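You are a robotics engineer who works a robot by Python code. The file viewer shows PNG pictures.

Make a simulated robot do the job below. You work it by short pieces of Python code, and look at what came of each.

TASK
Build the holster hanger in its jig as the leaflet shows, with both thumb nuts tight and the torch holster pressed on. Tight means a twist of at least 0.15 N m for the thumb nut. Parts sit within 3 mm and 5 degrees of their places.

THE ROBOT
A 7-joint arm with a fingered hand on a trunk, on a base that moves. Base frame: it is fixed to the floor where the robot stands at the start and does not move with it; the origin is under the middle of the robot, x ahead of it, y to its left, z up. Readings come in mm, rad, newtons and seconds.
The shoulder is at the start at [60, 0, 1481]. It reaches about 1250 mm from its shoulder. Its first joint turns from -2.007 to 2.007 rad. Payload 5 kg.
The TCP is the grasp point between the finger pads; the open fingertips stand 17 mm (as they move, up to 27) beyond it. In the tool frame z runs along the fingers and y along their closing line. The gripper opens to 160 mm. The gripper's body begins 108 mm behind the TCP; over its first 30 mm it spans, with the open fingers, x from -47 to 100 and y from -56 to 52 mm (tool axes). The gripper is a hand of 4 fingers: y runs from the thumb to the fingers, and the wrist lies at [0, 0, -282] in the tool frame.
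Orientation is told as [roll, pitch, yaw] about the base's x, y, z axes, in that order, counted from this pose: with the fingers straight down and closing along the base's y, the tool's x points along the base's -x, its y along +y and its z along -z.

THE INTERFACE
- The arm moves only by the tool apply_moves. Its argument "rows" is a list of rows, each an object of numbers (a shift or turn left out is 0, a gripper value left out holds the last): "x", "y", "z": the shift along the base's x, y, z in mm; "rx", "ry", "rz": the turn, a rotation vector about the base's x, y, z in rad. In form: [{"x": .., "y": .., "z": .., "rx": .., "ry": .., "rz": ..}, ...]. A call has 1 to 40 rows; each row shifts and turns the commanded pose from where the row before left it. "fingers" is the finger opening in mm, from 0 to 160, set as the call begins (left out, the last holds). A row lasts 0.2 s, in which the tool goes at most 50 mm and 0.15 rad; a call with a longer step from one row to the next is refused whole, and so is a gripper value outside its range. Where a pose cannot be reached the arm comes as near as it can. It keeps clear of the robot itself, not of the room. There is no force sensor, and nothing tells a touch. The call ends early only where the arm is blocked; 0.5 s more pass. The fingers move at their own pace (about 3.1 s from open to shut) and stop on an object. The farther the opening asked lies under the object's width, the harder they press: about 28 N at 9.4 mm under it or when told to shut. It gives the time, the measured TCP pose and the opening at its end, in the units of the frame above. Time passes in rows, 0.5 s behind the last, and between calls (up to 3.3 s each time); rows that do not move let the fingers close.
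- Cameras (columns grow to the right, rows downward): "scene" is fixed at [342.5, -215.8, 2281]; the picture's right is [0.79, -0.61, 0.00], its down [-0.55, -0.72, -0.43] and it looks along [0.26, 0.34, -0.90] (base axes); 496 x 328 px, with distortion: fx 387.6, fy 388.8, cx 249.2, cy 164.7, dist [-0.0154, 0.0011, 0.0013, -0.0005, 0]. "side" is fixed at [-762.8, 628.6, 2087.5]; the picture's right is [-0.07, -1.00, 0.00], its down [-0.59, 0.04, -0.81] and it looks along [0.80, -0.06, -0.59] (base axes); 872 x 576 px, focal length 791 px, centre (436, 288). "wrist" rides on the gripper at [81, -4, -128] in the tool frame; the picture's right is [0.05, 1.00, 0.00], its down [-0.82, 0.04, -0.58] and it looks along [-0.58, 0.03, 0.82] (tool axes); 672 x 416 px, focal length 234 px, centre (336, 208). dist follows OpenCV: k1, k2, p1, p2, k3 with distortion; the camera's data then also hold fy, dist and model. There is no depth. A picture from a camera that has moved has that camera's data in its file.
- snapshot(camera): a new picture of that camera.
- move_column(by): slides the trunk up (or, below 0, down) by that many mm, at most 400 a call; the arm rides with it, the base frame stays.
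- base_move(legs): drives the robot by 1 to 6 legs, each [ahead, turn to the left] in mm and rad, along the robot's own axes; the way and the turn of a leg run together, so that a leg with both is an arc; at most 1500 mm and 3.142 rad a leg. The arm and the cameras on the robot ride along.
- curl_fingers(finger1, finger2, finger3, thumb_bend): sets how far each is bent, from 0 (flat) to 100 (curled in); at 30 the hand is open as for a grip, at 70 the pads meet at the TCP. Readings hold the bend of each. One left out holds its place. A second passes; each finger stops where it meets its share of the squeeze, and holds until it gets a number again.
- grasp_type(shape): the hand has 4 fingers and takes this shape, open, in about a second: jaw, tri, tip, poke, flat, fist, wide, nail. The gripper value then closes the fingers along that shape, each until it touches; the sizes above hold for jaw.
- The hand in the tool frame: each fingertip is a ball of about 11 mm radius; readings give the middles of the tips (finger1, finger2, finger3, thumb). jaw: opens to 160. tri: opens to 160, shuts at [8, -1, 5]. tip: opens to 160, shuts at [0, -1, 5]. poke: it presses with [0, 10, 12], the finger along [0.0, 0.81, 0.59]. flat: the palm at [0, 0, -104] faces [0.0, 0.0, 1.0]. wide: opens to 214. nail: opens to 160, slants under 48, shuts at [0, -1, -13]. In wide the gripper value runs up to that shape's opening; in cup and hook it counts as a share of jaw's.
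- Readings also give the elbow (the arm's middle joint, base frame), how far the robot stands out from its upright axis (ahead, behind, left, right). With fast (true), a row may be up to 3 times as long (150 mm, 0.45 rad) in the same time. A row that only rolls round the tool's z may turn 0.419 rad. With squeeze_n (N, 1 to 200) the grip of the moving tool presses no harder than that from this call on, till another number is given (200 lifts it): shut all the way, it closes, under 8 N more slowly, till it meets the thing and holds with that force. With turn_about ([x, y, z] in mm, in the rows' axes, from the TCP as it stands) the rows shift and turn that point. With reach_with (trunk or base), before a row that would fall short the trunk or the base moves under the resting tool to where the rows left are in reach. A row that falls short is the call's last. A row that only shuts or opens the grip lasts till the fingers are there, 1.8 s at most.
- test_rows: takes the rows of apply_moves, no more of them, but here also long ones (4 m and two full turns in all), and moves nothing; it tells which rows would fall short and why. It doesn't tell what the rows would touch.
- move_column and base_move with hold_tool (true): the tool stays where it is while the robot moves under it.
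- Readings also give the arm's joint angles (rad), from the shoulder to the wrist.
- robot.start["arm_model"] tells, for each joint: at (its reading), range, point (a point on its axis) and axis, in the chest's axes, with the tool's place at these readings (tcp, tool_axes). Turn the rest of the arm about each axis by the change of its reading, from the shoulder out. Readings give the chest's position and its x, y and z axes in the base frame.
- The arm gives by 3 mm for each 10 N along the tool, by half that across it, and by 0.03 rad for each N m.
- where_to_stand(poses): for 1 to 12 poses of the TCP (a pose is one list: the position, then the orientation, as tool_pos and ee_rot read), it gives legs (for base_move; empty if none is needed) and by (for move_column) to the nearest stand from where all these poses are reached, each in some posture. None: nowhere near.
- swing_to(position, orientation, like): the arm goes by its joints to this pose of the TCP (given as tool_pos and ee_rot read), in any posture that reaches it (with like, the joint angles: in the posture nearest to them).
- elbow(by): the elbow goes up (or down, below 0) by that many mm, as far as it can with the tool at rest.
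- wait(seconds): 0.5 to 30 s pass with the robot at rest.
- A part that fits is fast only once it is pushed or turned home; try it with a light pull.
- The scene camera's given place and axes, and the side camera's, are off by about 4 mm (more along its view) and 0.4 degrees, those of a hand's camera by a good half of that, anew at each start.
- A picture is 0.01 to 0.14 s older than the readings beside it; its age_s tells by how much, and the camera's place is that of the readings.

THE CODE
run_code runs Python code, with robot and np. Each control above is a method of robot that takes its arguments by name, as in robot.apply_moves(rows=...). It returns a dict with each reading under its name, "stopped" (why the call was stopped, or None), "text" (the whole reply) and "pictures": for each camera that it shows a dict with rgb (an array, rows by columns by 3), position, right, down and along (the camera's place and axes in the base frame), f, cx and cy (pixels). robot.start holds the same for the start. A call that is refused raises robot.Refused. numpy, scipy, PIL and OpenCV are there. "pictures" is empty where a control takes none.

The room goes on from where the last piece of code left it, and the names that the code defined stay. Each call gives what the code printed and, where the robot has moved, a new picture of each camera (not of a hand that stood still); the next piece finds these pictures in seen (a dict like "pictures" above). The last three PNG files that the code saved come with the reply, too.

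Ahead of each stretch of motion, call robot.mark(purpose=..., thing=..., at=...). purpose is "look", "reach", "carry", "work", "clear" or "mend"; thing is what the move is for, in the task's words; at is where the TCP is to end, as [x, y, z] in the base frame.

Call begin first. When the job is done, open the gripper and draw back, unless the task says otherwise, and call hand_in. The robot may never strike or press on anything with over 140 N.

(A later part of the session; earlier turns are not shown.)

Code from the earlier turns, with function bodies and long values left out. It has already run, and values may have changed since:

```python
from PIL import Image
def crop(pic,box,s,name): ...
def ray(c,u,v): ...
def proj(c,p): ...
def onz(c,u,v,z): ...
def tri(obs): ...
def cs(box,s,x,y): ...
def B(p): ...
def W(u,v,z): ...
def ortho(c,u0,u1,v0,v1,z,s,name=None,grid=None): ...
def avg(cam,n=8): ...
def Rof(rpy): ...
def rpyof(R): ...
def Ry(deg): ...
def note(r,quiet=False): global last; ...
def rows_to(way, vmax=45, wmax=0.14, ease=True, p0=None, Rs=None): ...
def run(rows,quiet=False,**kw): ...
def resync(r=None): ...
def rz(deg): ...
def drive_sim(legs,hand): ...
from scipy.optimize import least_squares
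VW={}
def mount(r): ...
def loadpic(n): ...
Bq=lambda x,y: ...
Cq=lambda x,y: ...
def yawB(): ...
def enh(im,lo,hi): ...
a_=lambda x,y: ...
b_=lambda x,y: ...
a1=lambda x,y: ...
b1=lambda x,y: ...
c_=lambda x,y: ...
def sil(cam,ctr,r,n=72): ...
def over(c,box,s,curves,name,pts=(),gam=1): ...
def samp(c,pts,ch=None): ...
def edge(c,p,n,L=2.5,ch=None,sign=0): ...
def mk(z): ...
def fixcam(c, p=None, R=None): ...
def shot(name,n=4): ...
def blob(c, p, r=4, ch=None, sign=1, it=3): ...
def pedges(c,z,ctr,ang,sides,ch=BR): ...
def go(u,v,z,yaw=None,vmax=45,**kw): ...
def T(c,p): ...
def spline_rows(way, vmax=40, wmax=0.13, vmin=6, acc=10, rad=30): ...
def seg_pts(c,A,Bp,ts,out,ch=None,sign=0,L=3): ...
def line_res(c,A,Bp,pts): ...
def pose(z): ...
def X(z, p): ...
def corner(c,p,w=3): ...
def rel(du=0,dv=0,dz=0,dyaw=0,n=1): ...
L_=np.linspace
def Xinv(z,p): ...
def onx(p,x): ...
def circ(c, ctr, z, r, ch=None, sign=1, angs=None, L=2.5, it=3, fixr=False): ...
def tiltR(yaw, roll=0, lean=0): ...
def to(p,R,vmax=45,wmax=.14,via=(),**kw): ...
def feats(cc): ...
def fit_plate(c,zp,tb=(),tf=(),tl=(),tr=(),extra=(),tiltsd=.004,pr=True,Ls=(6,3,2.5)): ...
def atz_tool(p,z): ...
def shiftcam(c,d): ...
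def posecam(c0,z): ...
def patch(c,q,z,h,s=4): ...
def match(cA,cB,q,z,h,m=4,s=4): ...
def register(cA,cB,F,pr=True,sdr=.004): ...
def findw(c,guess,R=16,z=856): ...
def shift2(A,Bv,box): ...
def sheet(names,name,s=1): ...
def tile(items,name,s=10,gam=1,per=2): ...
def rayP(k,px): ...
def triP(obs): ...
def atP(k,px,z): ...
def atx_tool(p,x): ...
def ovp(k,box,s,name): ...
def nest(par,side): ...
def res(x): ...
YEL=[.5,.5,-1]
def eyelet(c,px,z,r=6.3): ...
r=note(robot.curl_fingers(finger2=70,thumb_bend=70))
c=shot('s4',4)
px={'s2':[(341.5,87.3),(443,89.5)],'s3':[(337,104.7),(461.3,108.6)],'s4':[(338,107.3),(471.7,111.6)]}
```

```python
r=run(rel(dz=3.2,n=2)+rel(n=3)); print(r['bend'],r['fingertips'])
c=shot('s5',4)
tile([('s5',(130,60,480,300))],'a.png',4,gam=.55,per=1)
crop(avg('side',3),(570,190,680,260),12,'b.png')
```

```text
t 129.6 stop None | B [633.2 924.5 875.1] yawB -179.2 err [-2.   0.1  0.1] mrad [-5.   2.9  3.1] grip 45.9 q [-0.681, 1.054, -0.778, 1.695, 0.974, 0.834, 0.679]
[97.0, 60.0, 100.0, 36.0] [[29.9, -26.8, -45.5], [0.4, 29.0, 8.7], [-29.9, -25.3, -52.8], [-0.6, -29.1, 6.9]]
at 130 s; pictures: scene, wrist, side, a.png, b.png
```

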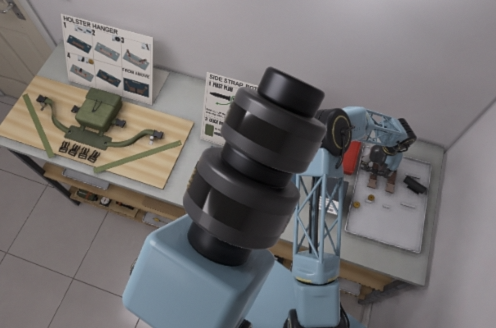

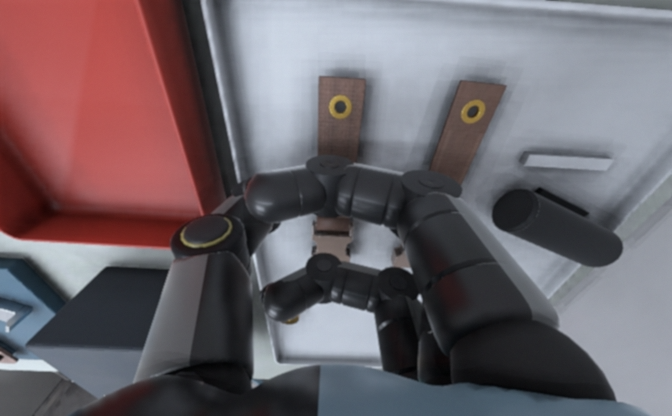

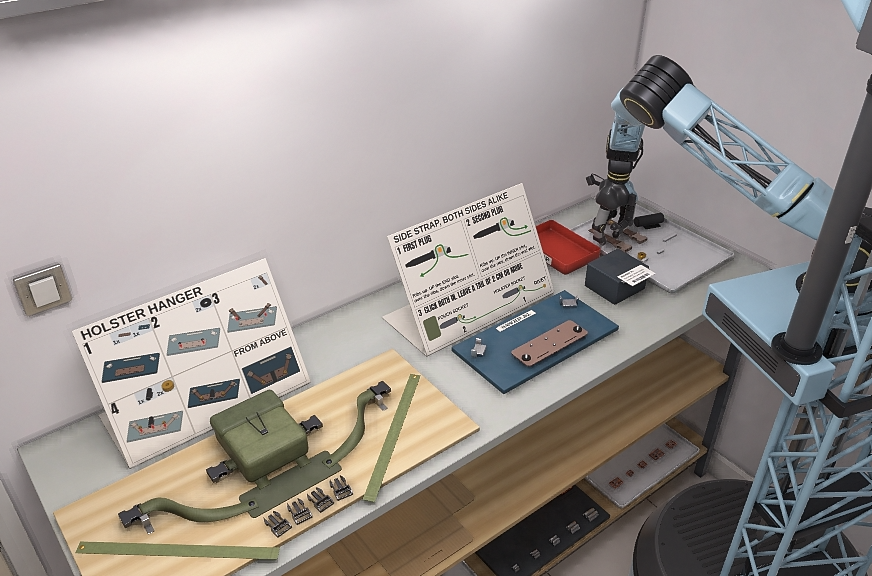

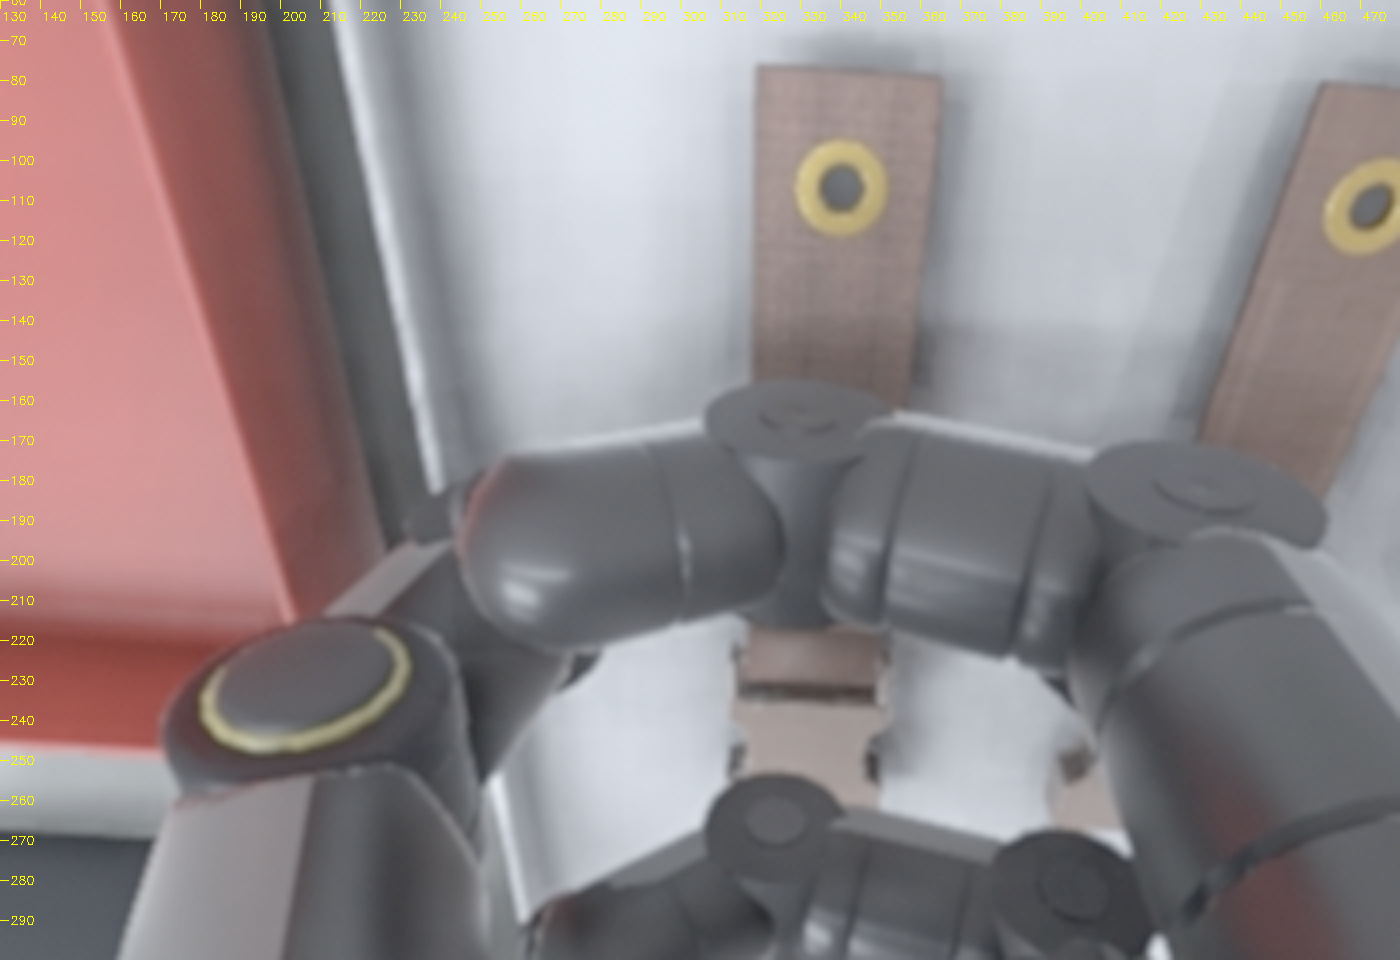

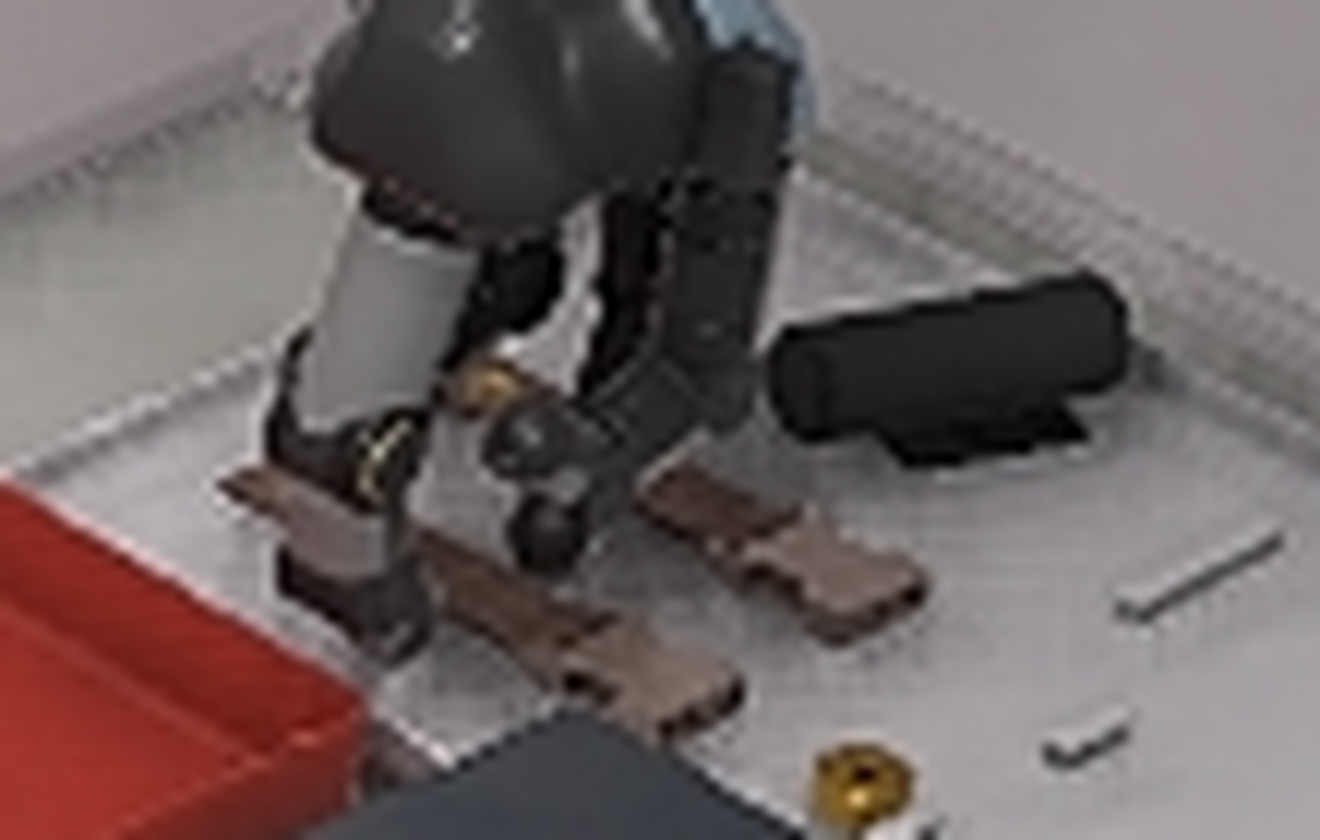

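```python
robot.mark(purpose='mend',thing='first strap',at=W(635.5,889,877).tolist())
r=note(robot.curl_fingers(finger2=58,thumb_bend=58)); print(r['bend'],r['fingertips'])
r=to(W(635.6,889,879),Ry(-179.4),vmax=12,via=[(W(635.3,918,881),0)]); print(r['bend'],r['fingertips'])
c=shot('s6',4)
Image.fromarray(c['rgb']).resize((1344,832),Image.LANCZOS).save('w.png')
crop(avg('side',3),(570,190,680,260),12,'b.png')
```

```text
t 130.9 stop None | B [634.6 924.  874.4] yawB -179.2 err [-0.6 -0.4 -0.6] mrad [-5.  -0.1  3.1] grip 51.0 q [-0.682, 1.056, -0.778, 1.695, 0.974, 0.833, 0.681]
[100.0, 57.0, 100.0, 37.0] [[30.4, -25.9, -51.6], [-0.7, 36.4, 7.4], [-29.9, -25.3, -52.8], [0.3, -37.3, 5.1]]
t 132.4 stop None | B [634.  890.1 877.4] yawB -179.2 err [-1.6  1.1 -1.6] mrad [-5.  -2.1  3.1] grip 51.2 q [-0.691, 1.005, -0.766, 1.798, 0.986, 0.777, 0.627]
[100.0, 57.0, 100.0, 38.0] [[30.4, -25.9, -51.6], [-0.7, 36.4, 7.4], [-29.9, -25.3, -52.8], [0.6, -42.0, 4.1]]
at 132 s; pictures: scene, wrist, side, w.png, b.png
```

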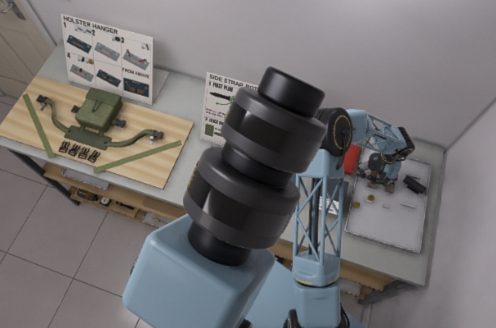

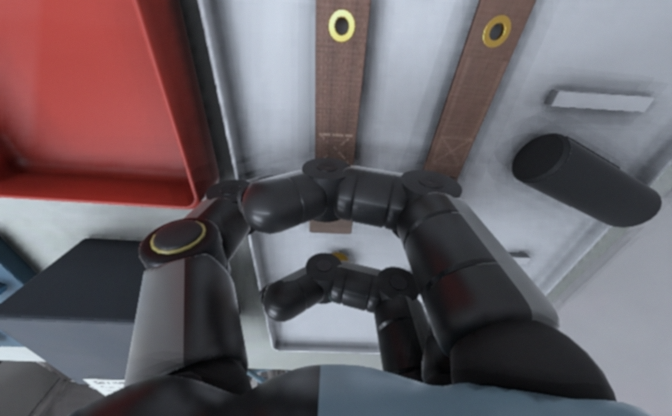

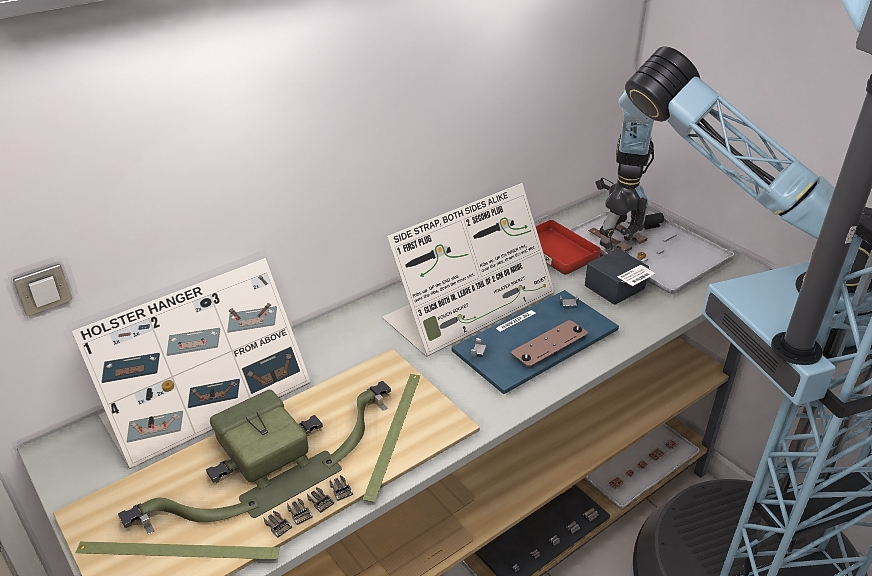

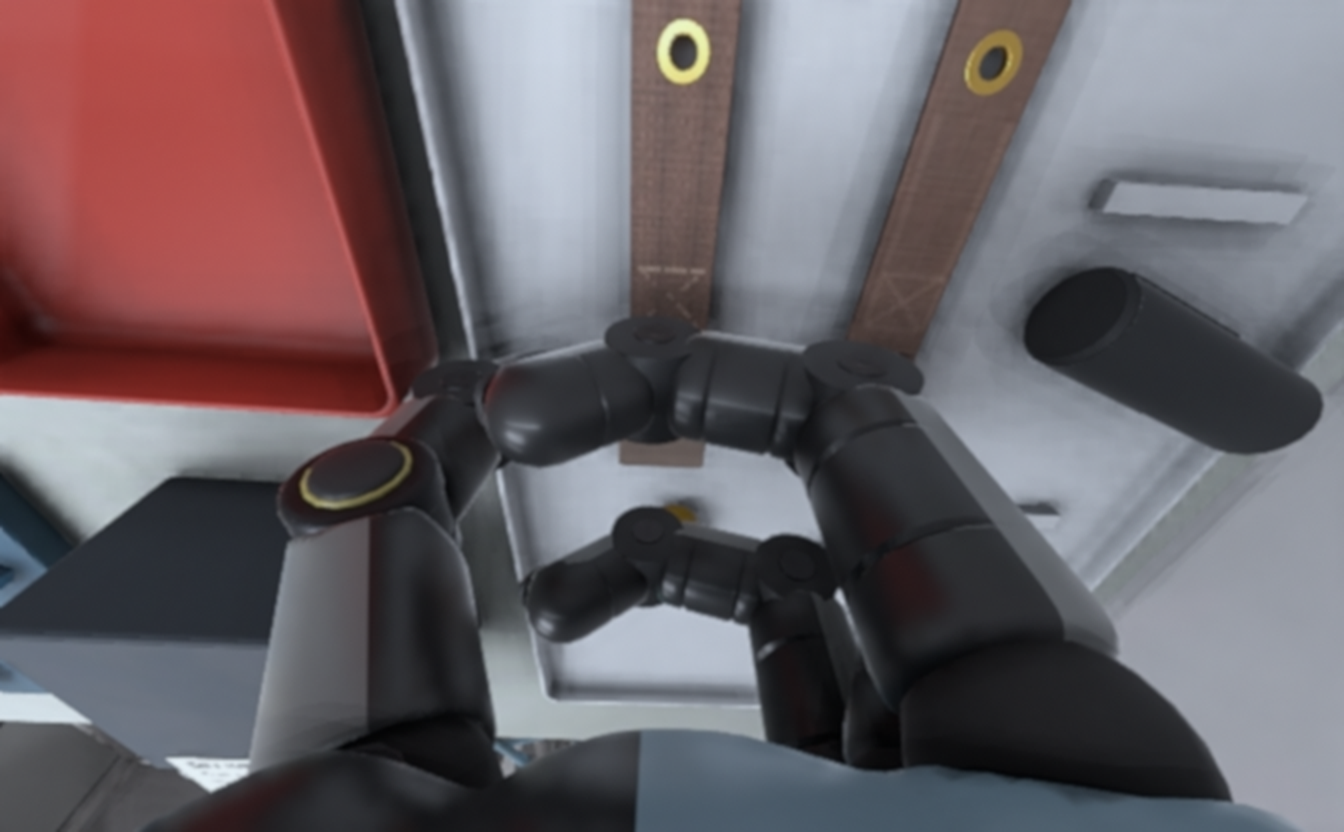

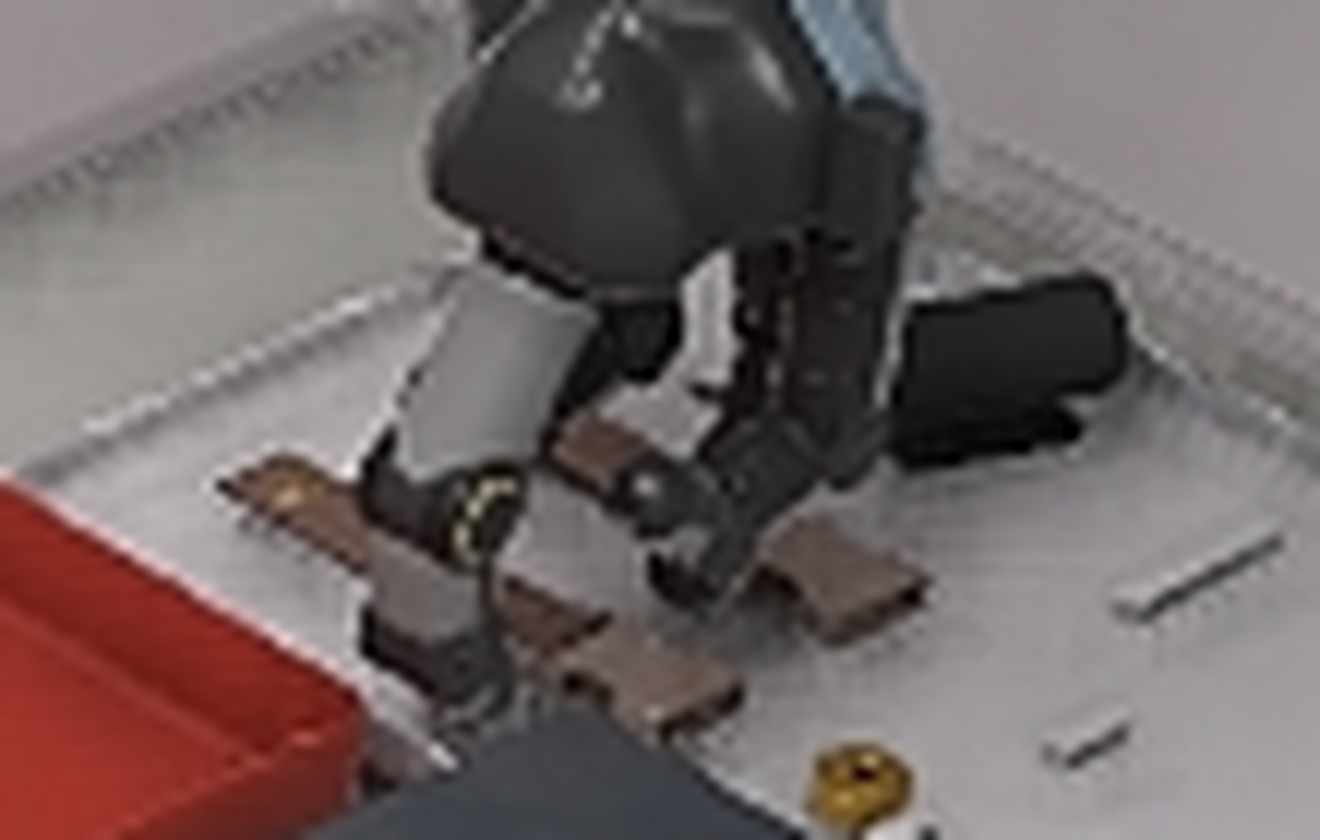

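```python
robot.mark(purpose='reach',thing='first strap',at=W(635.6,889,878).tolist())
r=note(robot.curl_fingers(finger2=68,thumb_bend=68)); print(r['bend'],r['fingertips'])
c=shot('s7',4)
Image.fromarray(c['rgb']).resize((1344,832),Image.LANCZOS).save('w.png')
crop(avg('side',3),(570,190,680,260),12,'b.png')
```

```text
t 133.6 stop None | B [634.5 890.  877.7] yawB -179.2 err [-1.1  1.  -1.3] mrad [-5.  -0.1  3.1] grip 46.5 q [-0.691, 1.005, -0.768, 1.798, 0.984, 0.78, 0.628]
[100.0, 61.0, 100.0, 40.0] [[30.4, -25.9, -51.6], [0.3, 28.0, 8.7], [-29.9, -25.3, -52.8], [0.1, -17.5, 1.8]]
at 134 s; pictures: scene, wrist, side, w.png, b.png
```

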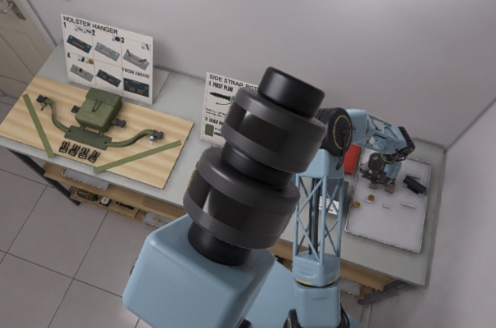

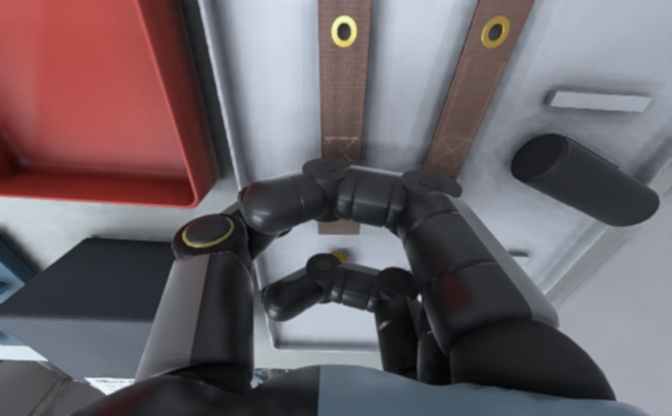

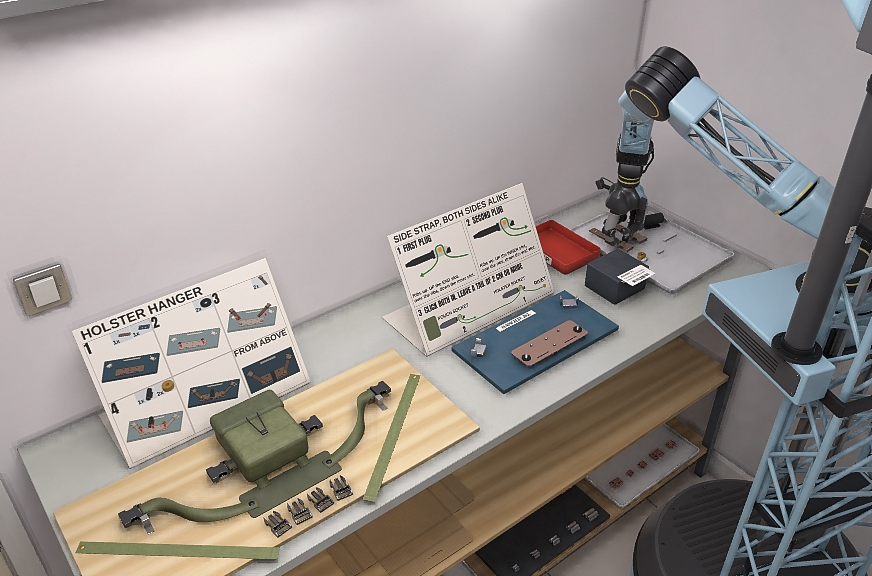

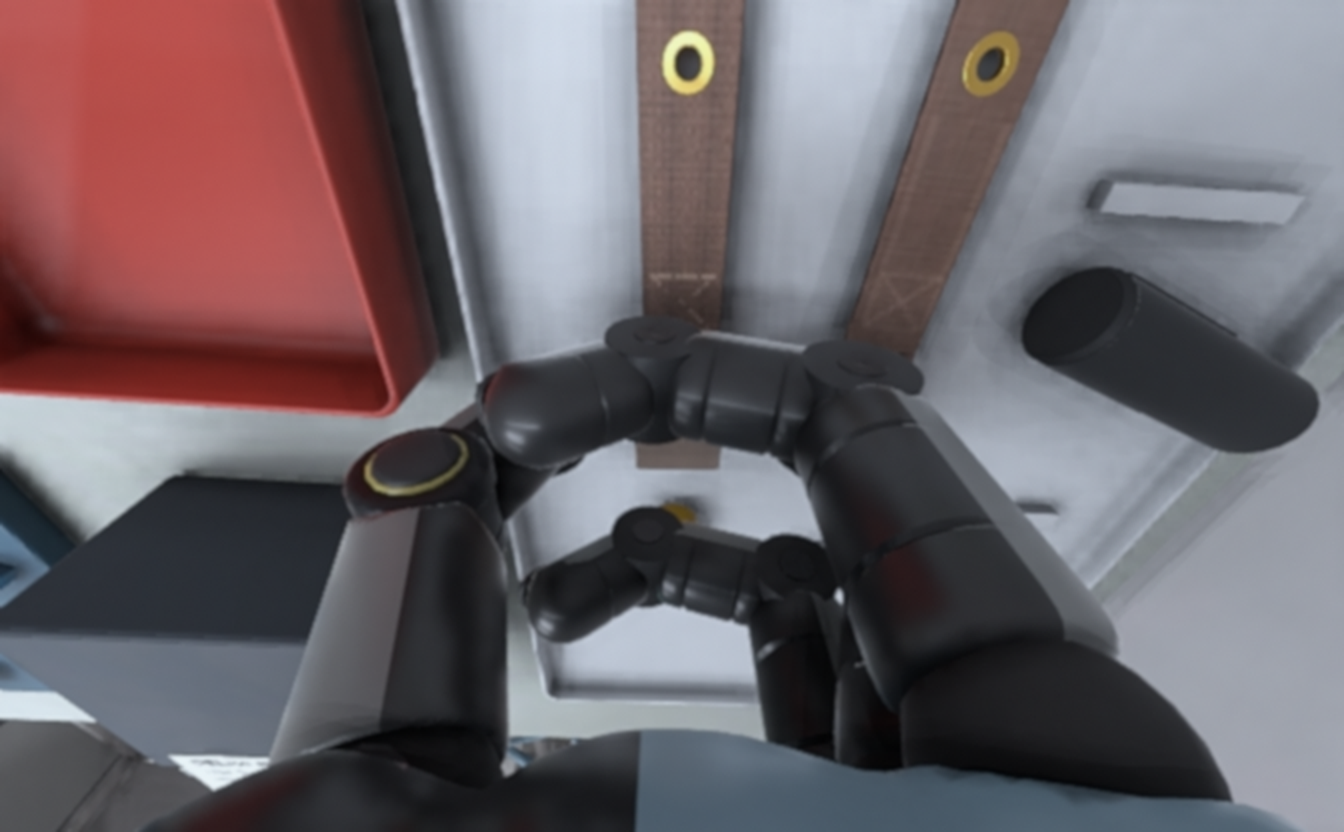

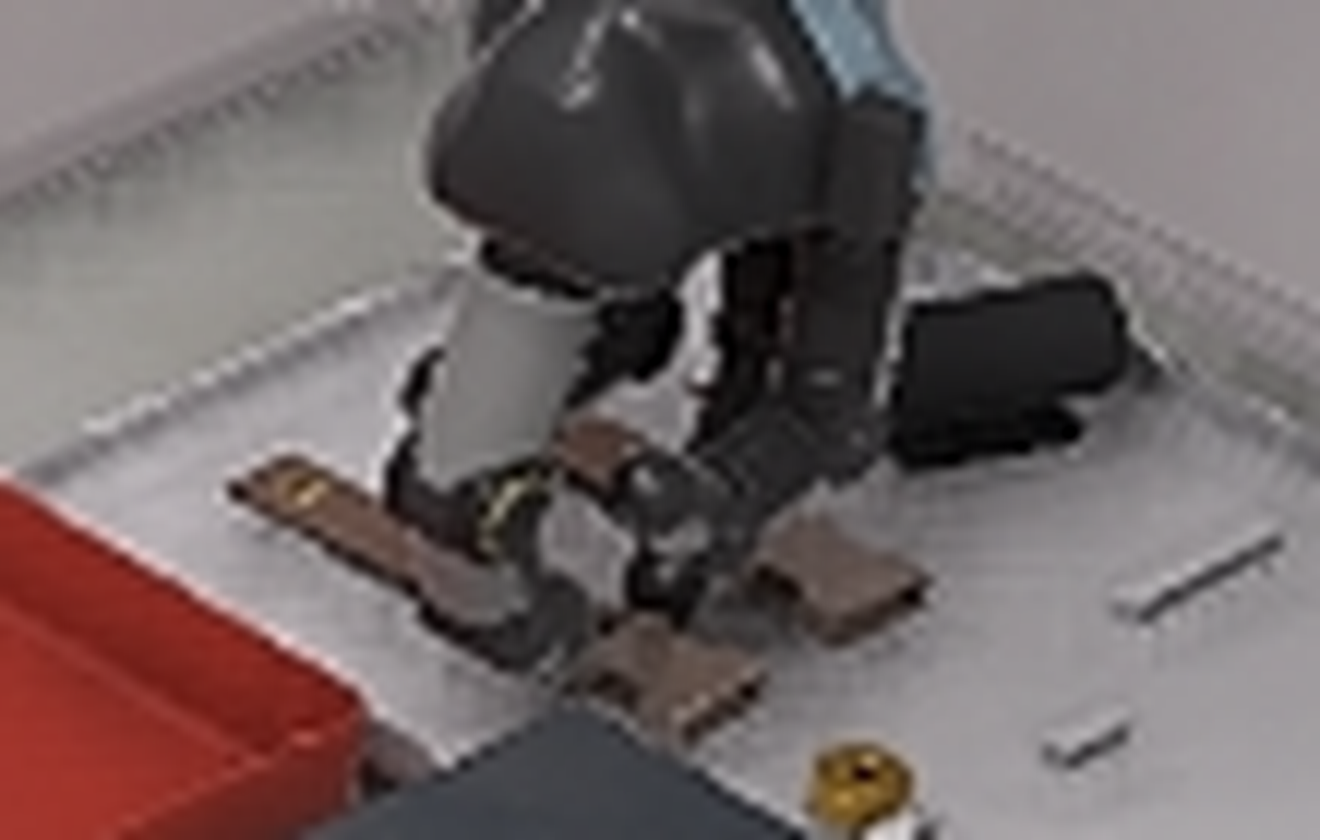

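```python
robot.mark(purpose='carry',thing='first strap',at=W(25,755,890).tolist())
r=run(rel(n=1)+rel(dz=12,n=3)); print(r['bend'],r['fingertips'])
c=shot('s8',4)
Image.fromarray(c['rgb']).resize((1344,832),Image.LANCZOS).save('w.png')
crop(avg('side',3),(570,190,680,260),12,'b.png')
```

```text
t 134.9 stop None | B [634.6 888.3 889.1] yawB -179.2 err [-1.  -0.7 -1.9] mrad [-5.  -0.1  3.1] grip 46.9 q [-0.703, 0.997, -0.787, 1.801, 0.981, 0.798, 0.63]
[100.0, 61.0, 100.0, 73.0] [[30.4, -25.9, -51.6], [-0.2, 26.9, 9.8], [-29.9, -25.3, -52.8], [-0.6, -7.9, -0.3]]
at 135 s; pictures: scene, wrist, side, w.png, b.png
```

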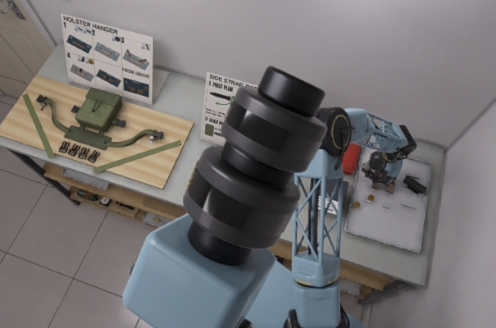

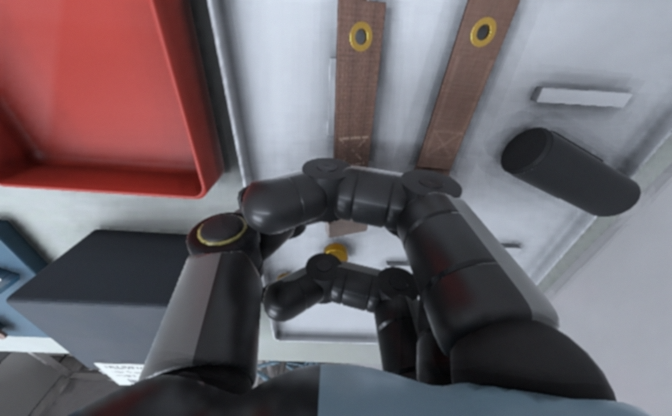

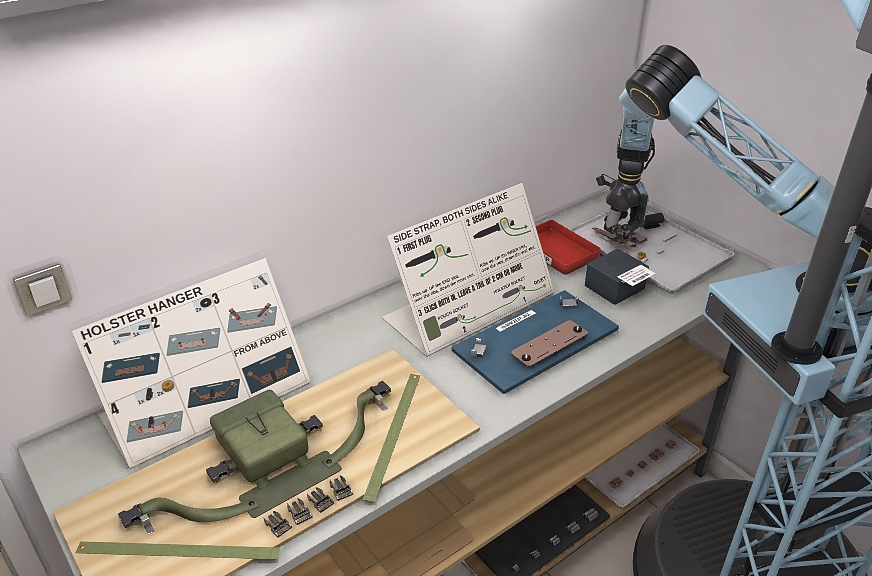

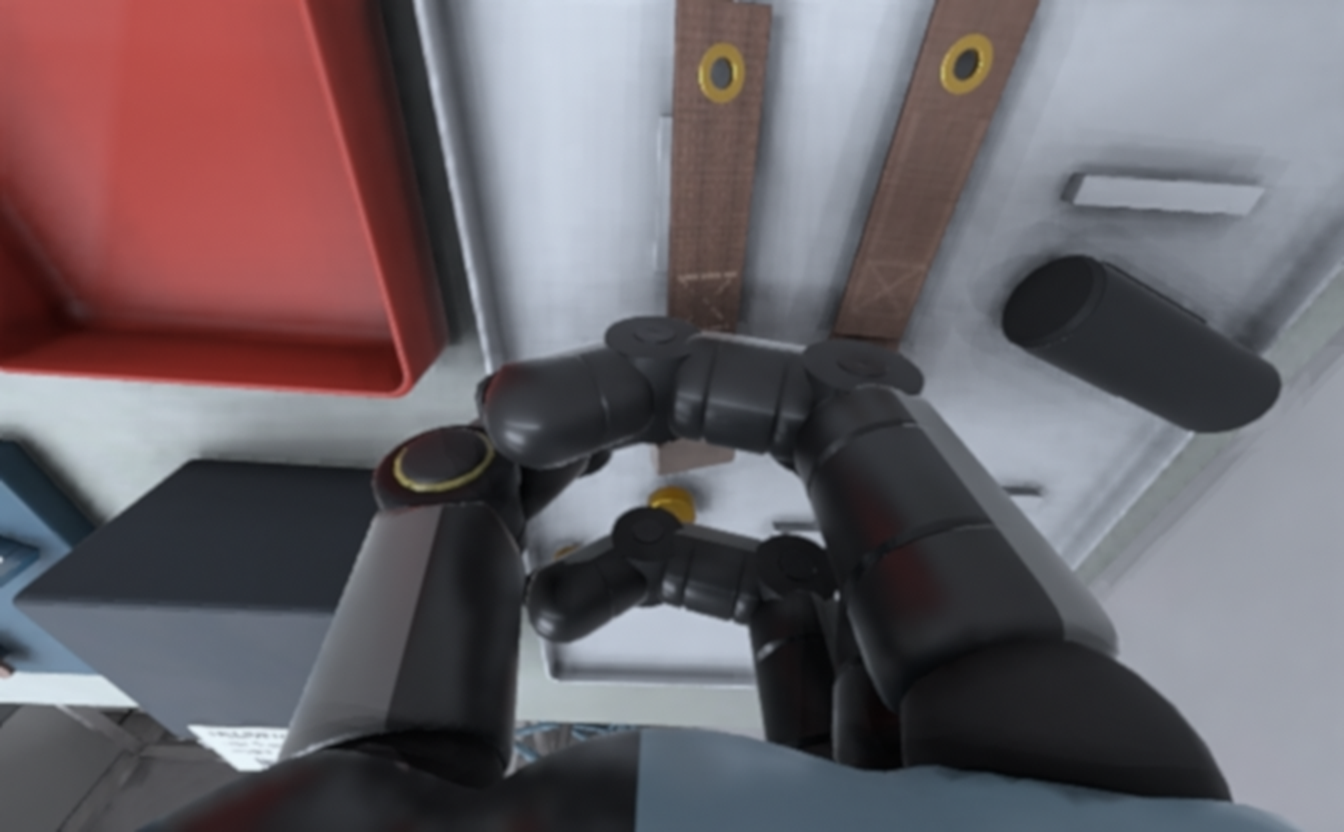

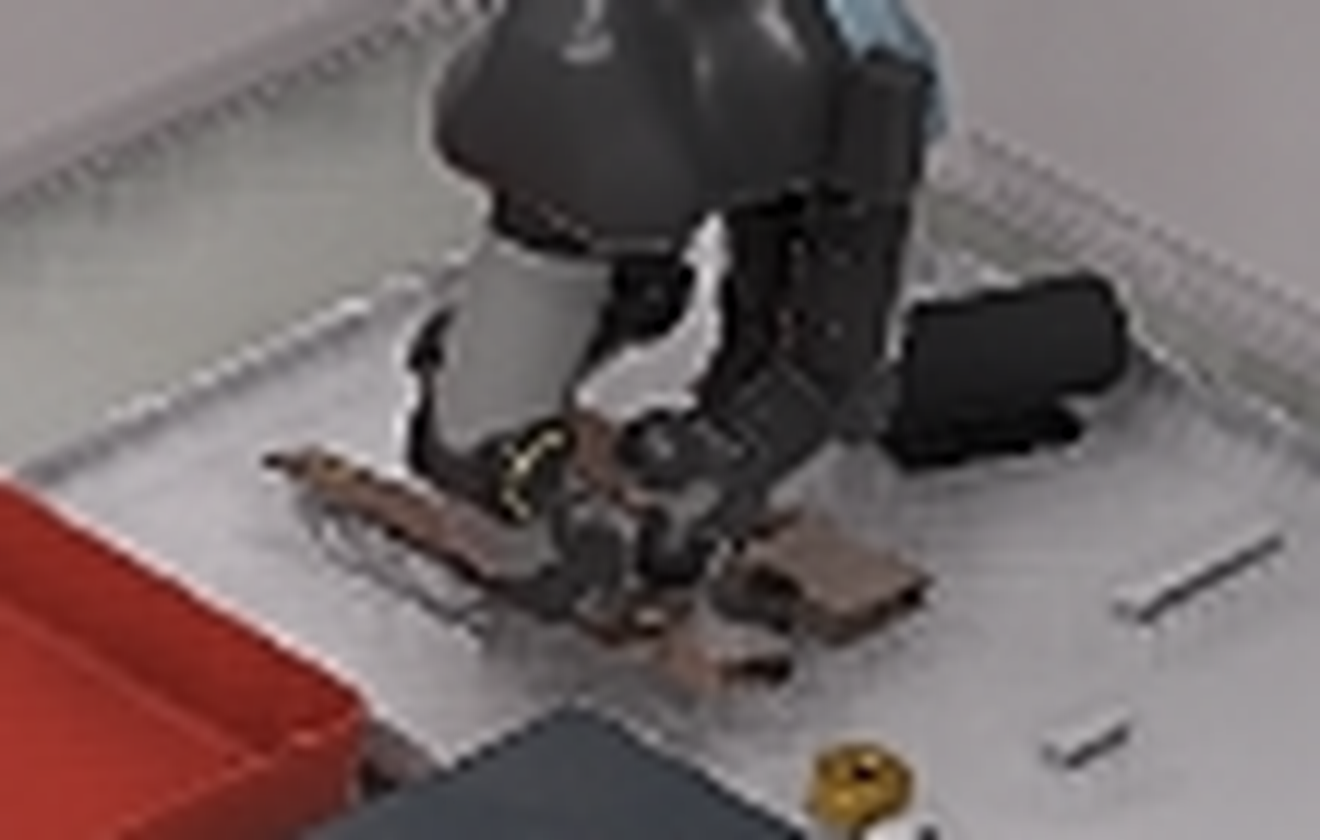

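```python
tile([('s8',(300,0,420,170)),('s8',(290,190,410,280))],'a.png',7,gam=.8)
cc=fixcam(VW['s8'],p=VW['s8']['tp'])
for z in (858,861):
    print('rib',z,B(onz(cc,329,58,z)),B(onz(cc,327,135,z)))
```

```text
rib 858 [627.1 964.8 858. ] [627.9 921.  858. ]
rib 861 [627.1 964.9 861. ] [628.  921.9 861. ]
at 135 s; pictures: a.png
```

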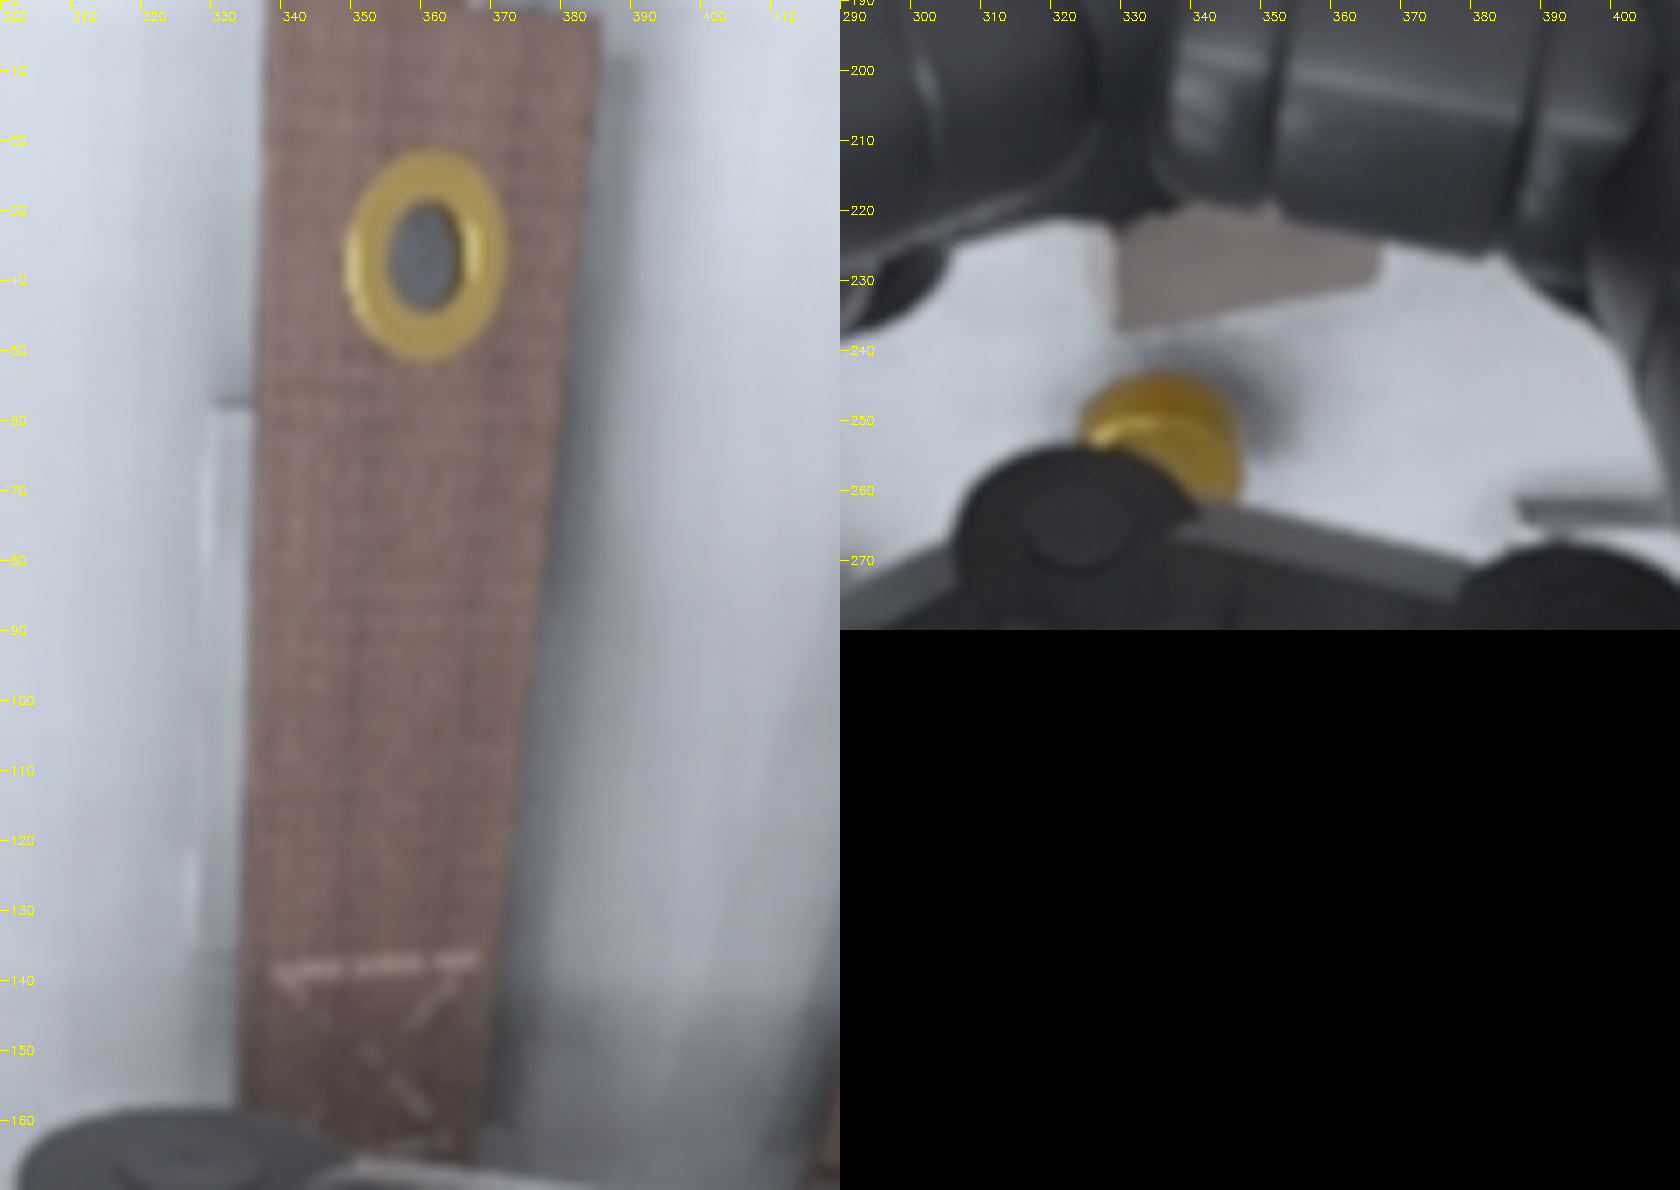

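```python
# strap frame: origin at eyelet top centre, y toward the eyelet end (buckle at -y), z up
SW=12.35
def ring_pts(c,z,r,ch=YEL,sign=-1,L=2,angs=range(0,360,15)):
    E=[]
    for a in np.radians(list(angs)):
        n=np.array([np.cos(a),np.sin(a),0]);t=np.array([-np.sin(a),np.cos(a),0])
        p0,p1,p2=proj(c,X(z,[n*r,n*r+t*.1,n*(r+1)])); d=p1-p0; nn=np.array([-d[1],d[0]]); nn*=np.sign(nn@(p2-p0))
        if min(p0)<4: continue
        E.append(edge(c,p0,nn,L=L,ch=ch,sign=sign)[0])
    return np.array(E)
def onplane(c,z,px,h=0):
    out=[]
    for p in np.atleast_2d(px):
        o,d=ray(c,*p); a=Xinv(z,o); b=Xinv(z,o+d)-a; out.append(a+b*(h-a[2])/b[2])
    return np.array(out)
def fit_strap(c,z,ss=(-8,60),extra=(),Ls=(4,2.5,2),sd=(.3,.5),pr=True,ch=[1,0,-1]):
    z=np.array(z,float); z00=z.copy()
    for L in Ls:
        E=ring_pts(c,z,6.2,L=min(L,2.5))
        M=[seg_pts(c,X(z,(sx*SW,-ss[0],-.7)),X(z,(sx*SW,-ss[1],-.7)),L_(0,1,20),X(z,(sx,0,0))-X(z,(0,0,0)),ch=ch,sign=-1,L=L) for sx in(-1,1)]
        def res(q):
            o=[(np.linalg.norm(onplane(c,q,E)[:,:2],axis=1)-6.2)/.12]
            o+=[(onplane(c,q,m,-.7)[:,0]-sx*SW)/.15 for sx,m in zip((-1,1),M)]
            o+=[(proj(c,X(q,p))[0]-px)/.4 for p,px in extra]
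            o.append((q[3:5]-z00[3:5])/np.array(sd))
            return np.concatenate(o)
        f=least_squares(res,z,loss='soft_l1'); z=f.x
    if pr: print('strap',z[:3],np.degrees(z[3:6]).round(2).tolist(),'cost',round(f.cost,1),len(f.fun))
    return z
c6=fixcam(VW['s6'],p=VW['s6']['tp'])
e=B(onz(c6,342,25.8,863.5)); z6=fit_strap(c6,[*e,0,0,0],ss=(-4,60),sd=(.01,.01))
print(onplane(c6,z6,[(310,231.5),(351.5,233)],5.5))
e=B(onz(cc,360.7,36.5,871))
z8=fit_strap(cc,[*e,0,.35,0],ss=(-8,60),extra=[((-15.7,-124.5,5.5),(329,237.8)),((15.7,-124.5,5.5),(367,230.5))])
print(B(X(z8,(0,-90,0))),B(X(z8,(0,-125,0))),B(X(z8,(16,-125,-4))),B(X(z8,(12,0,-3))))
print('tips in strap frame',[Xinv(z8,cc['P']+cc['Rm']@np.array(t)) for t in VW['s8']['tips'][[1,3]]])
```

```text
strap [632.2 980.5 865.1] [0.22, -0.35, 0.82] cost 13.3 66
[[ -15.7 -123.5    5.5]
 [  15.6 -123.1    5.5]]
strap [643.1 975.4 866.4] [-3.47, 14.47, 1.04] cost 17.4 70
[646.1 885.7 871.6] [647.3 850.7 873.7] [661.8 850.8 865.8] [654.  975.5 860.5]
tips in strap frame [array([ 13. , -88.2,  11.4]), array([-23.2, -88.4,  12.5])]
at 135 s; pictures: none, as the robot has not moved
```

```python
robot.mark(purpose='mend',thing='first strap',at=W(634,936,920).tolist())
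r=to(W(625,892.5,882.5),Ry(-179.9),vmax=6,via=[(W(627,892,889.5),1)]); print(r['bend'],r['fingertips'])
r=note(robot.curl_fingers(finger2=55,thumb_bend=60)); print(r['bend'],r['fingertips'])
c=shot('s9',4)
Image.fromarray(c['rgb']).resize((1344,832),Image.LANCZOS).save('w.png')
crop(avg('side',3),(570,190,680,260),12,'b.png')
```

```text
t 136.0 stop None | B [625.  893.1 883.6] yawB -179.9 err [0.  0.6 1.1] mrad [-4.  -4.  -0.1] grip 46.4 q [-0.716, 1.007, -0.78, 1.792, 0.984, 0.791, 0.658]
[100.0, 61.0, 100.0, 73.0] [[30.4, -25.9, -51.6], [0.0, 26.9, 8.8], [-29.9, -25.3, -52.8], [-0.6, -7.9, -0.3]]
t 137.2 stop None | B [622.4 894.1 880.6] yawB -179.8 err [-2.6  1.6 -1.9] mrad [-4.  -2.   1.8] grip 44.6 q [-0.714, 1.009, -0.777, 1.791, 0.988, 0.789, 0.654]
[100.0, 56.0, 100.0, 42.0] [[30.4, -25.9, -51.6], [0.2, 39.2, 7.3], [-29.9, -25.3, -52.8], [0.3, -25.0, -1.0]]
at 137 s; pictures: scene, wrist, side, w.png, b.png
```

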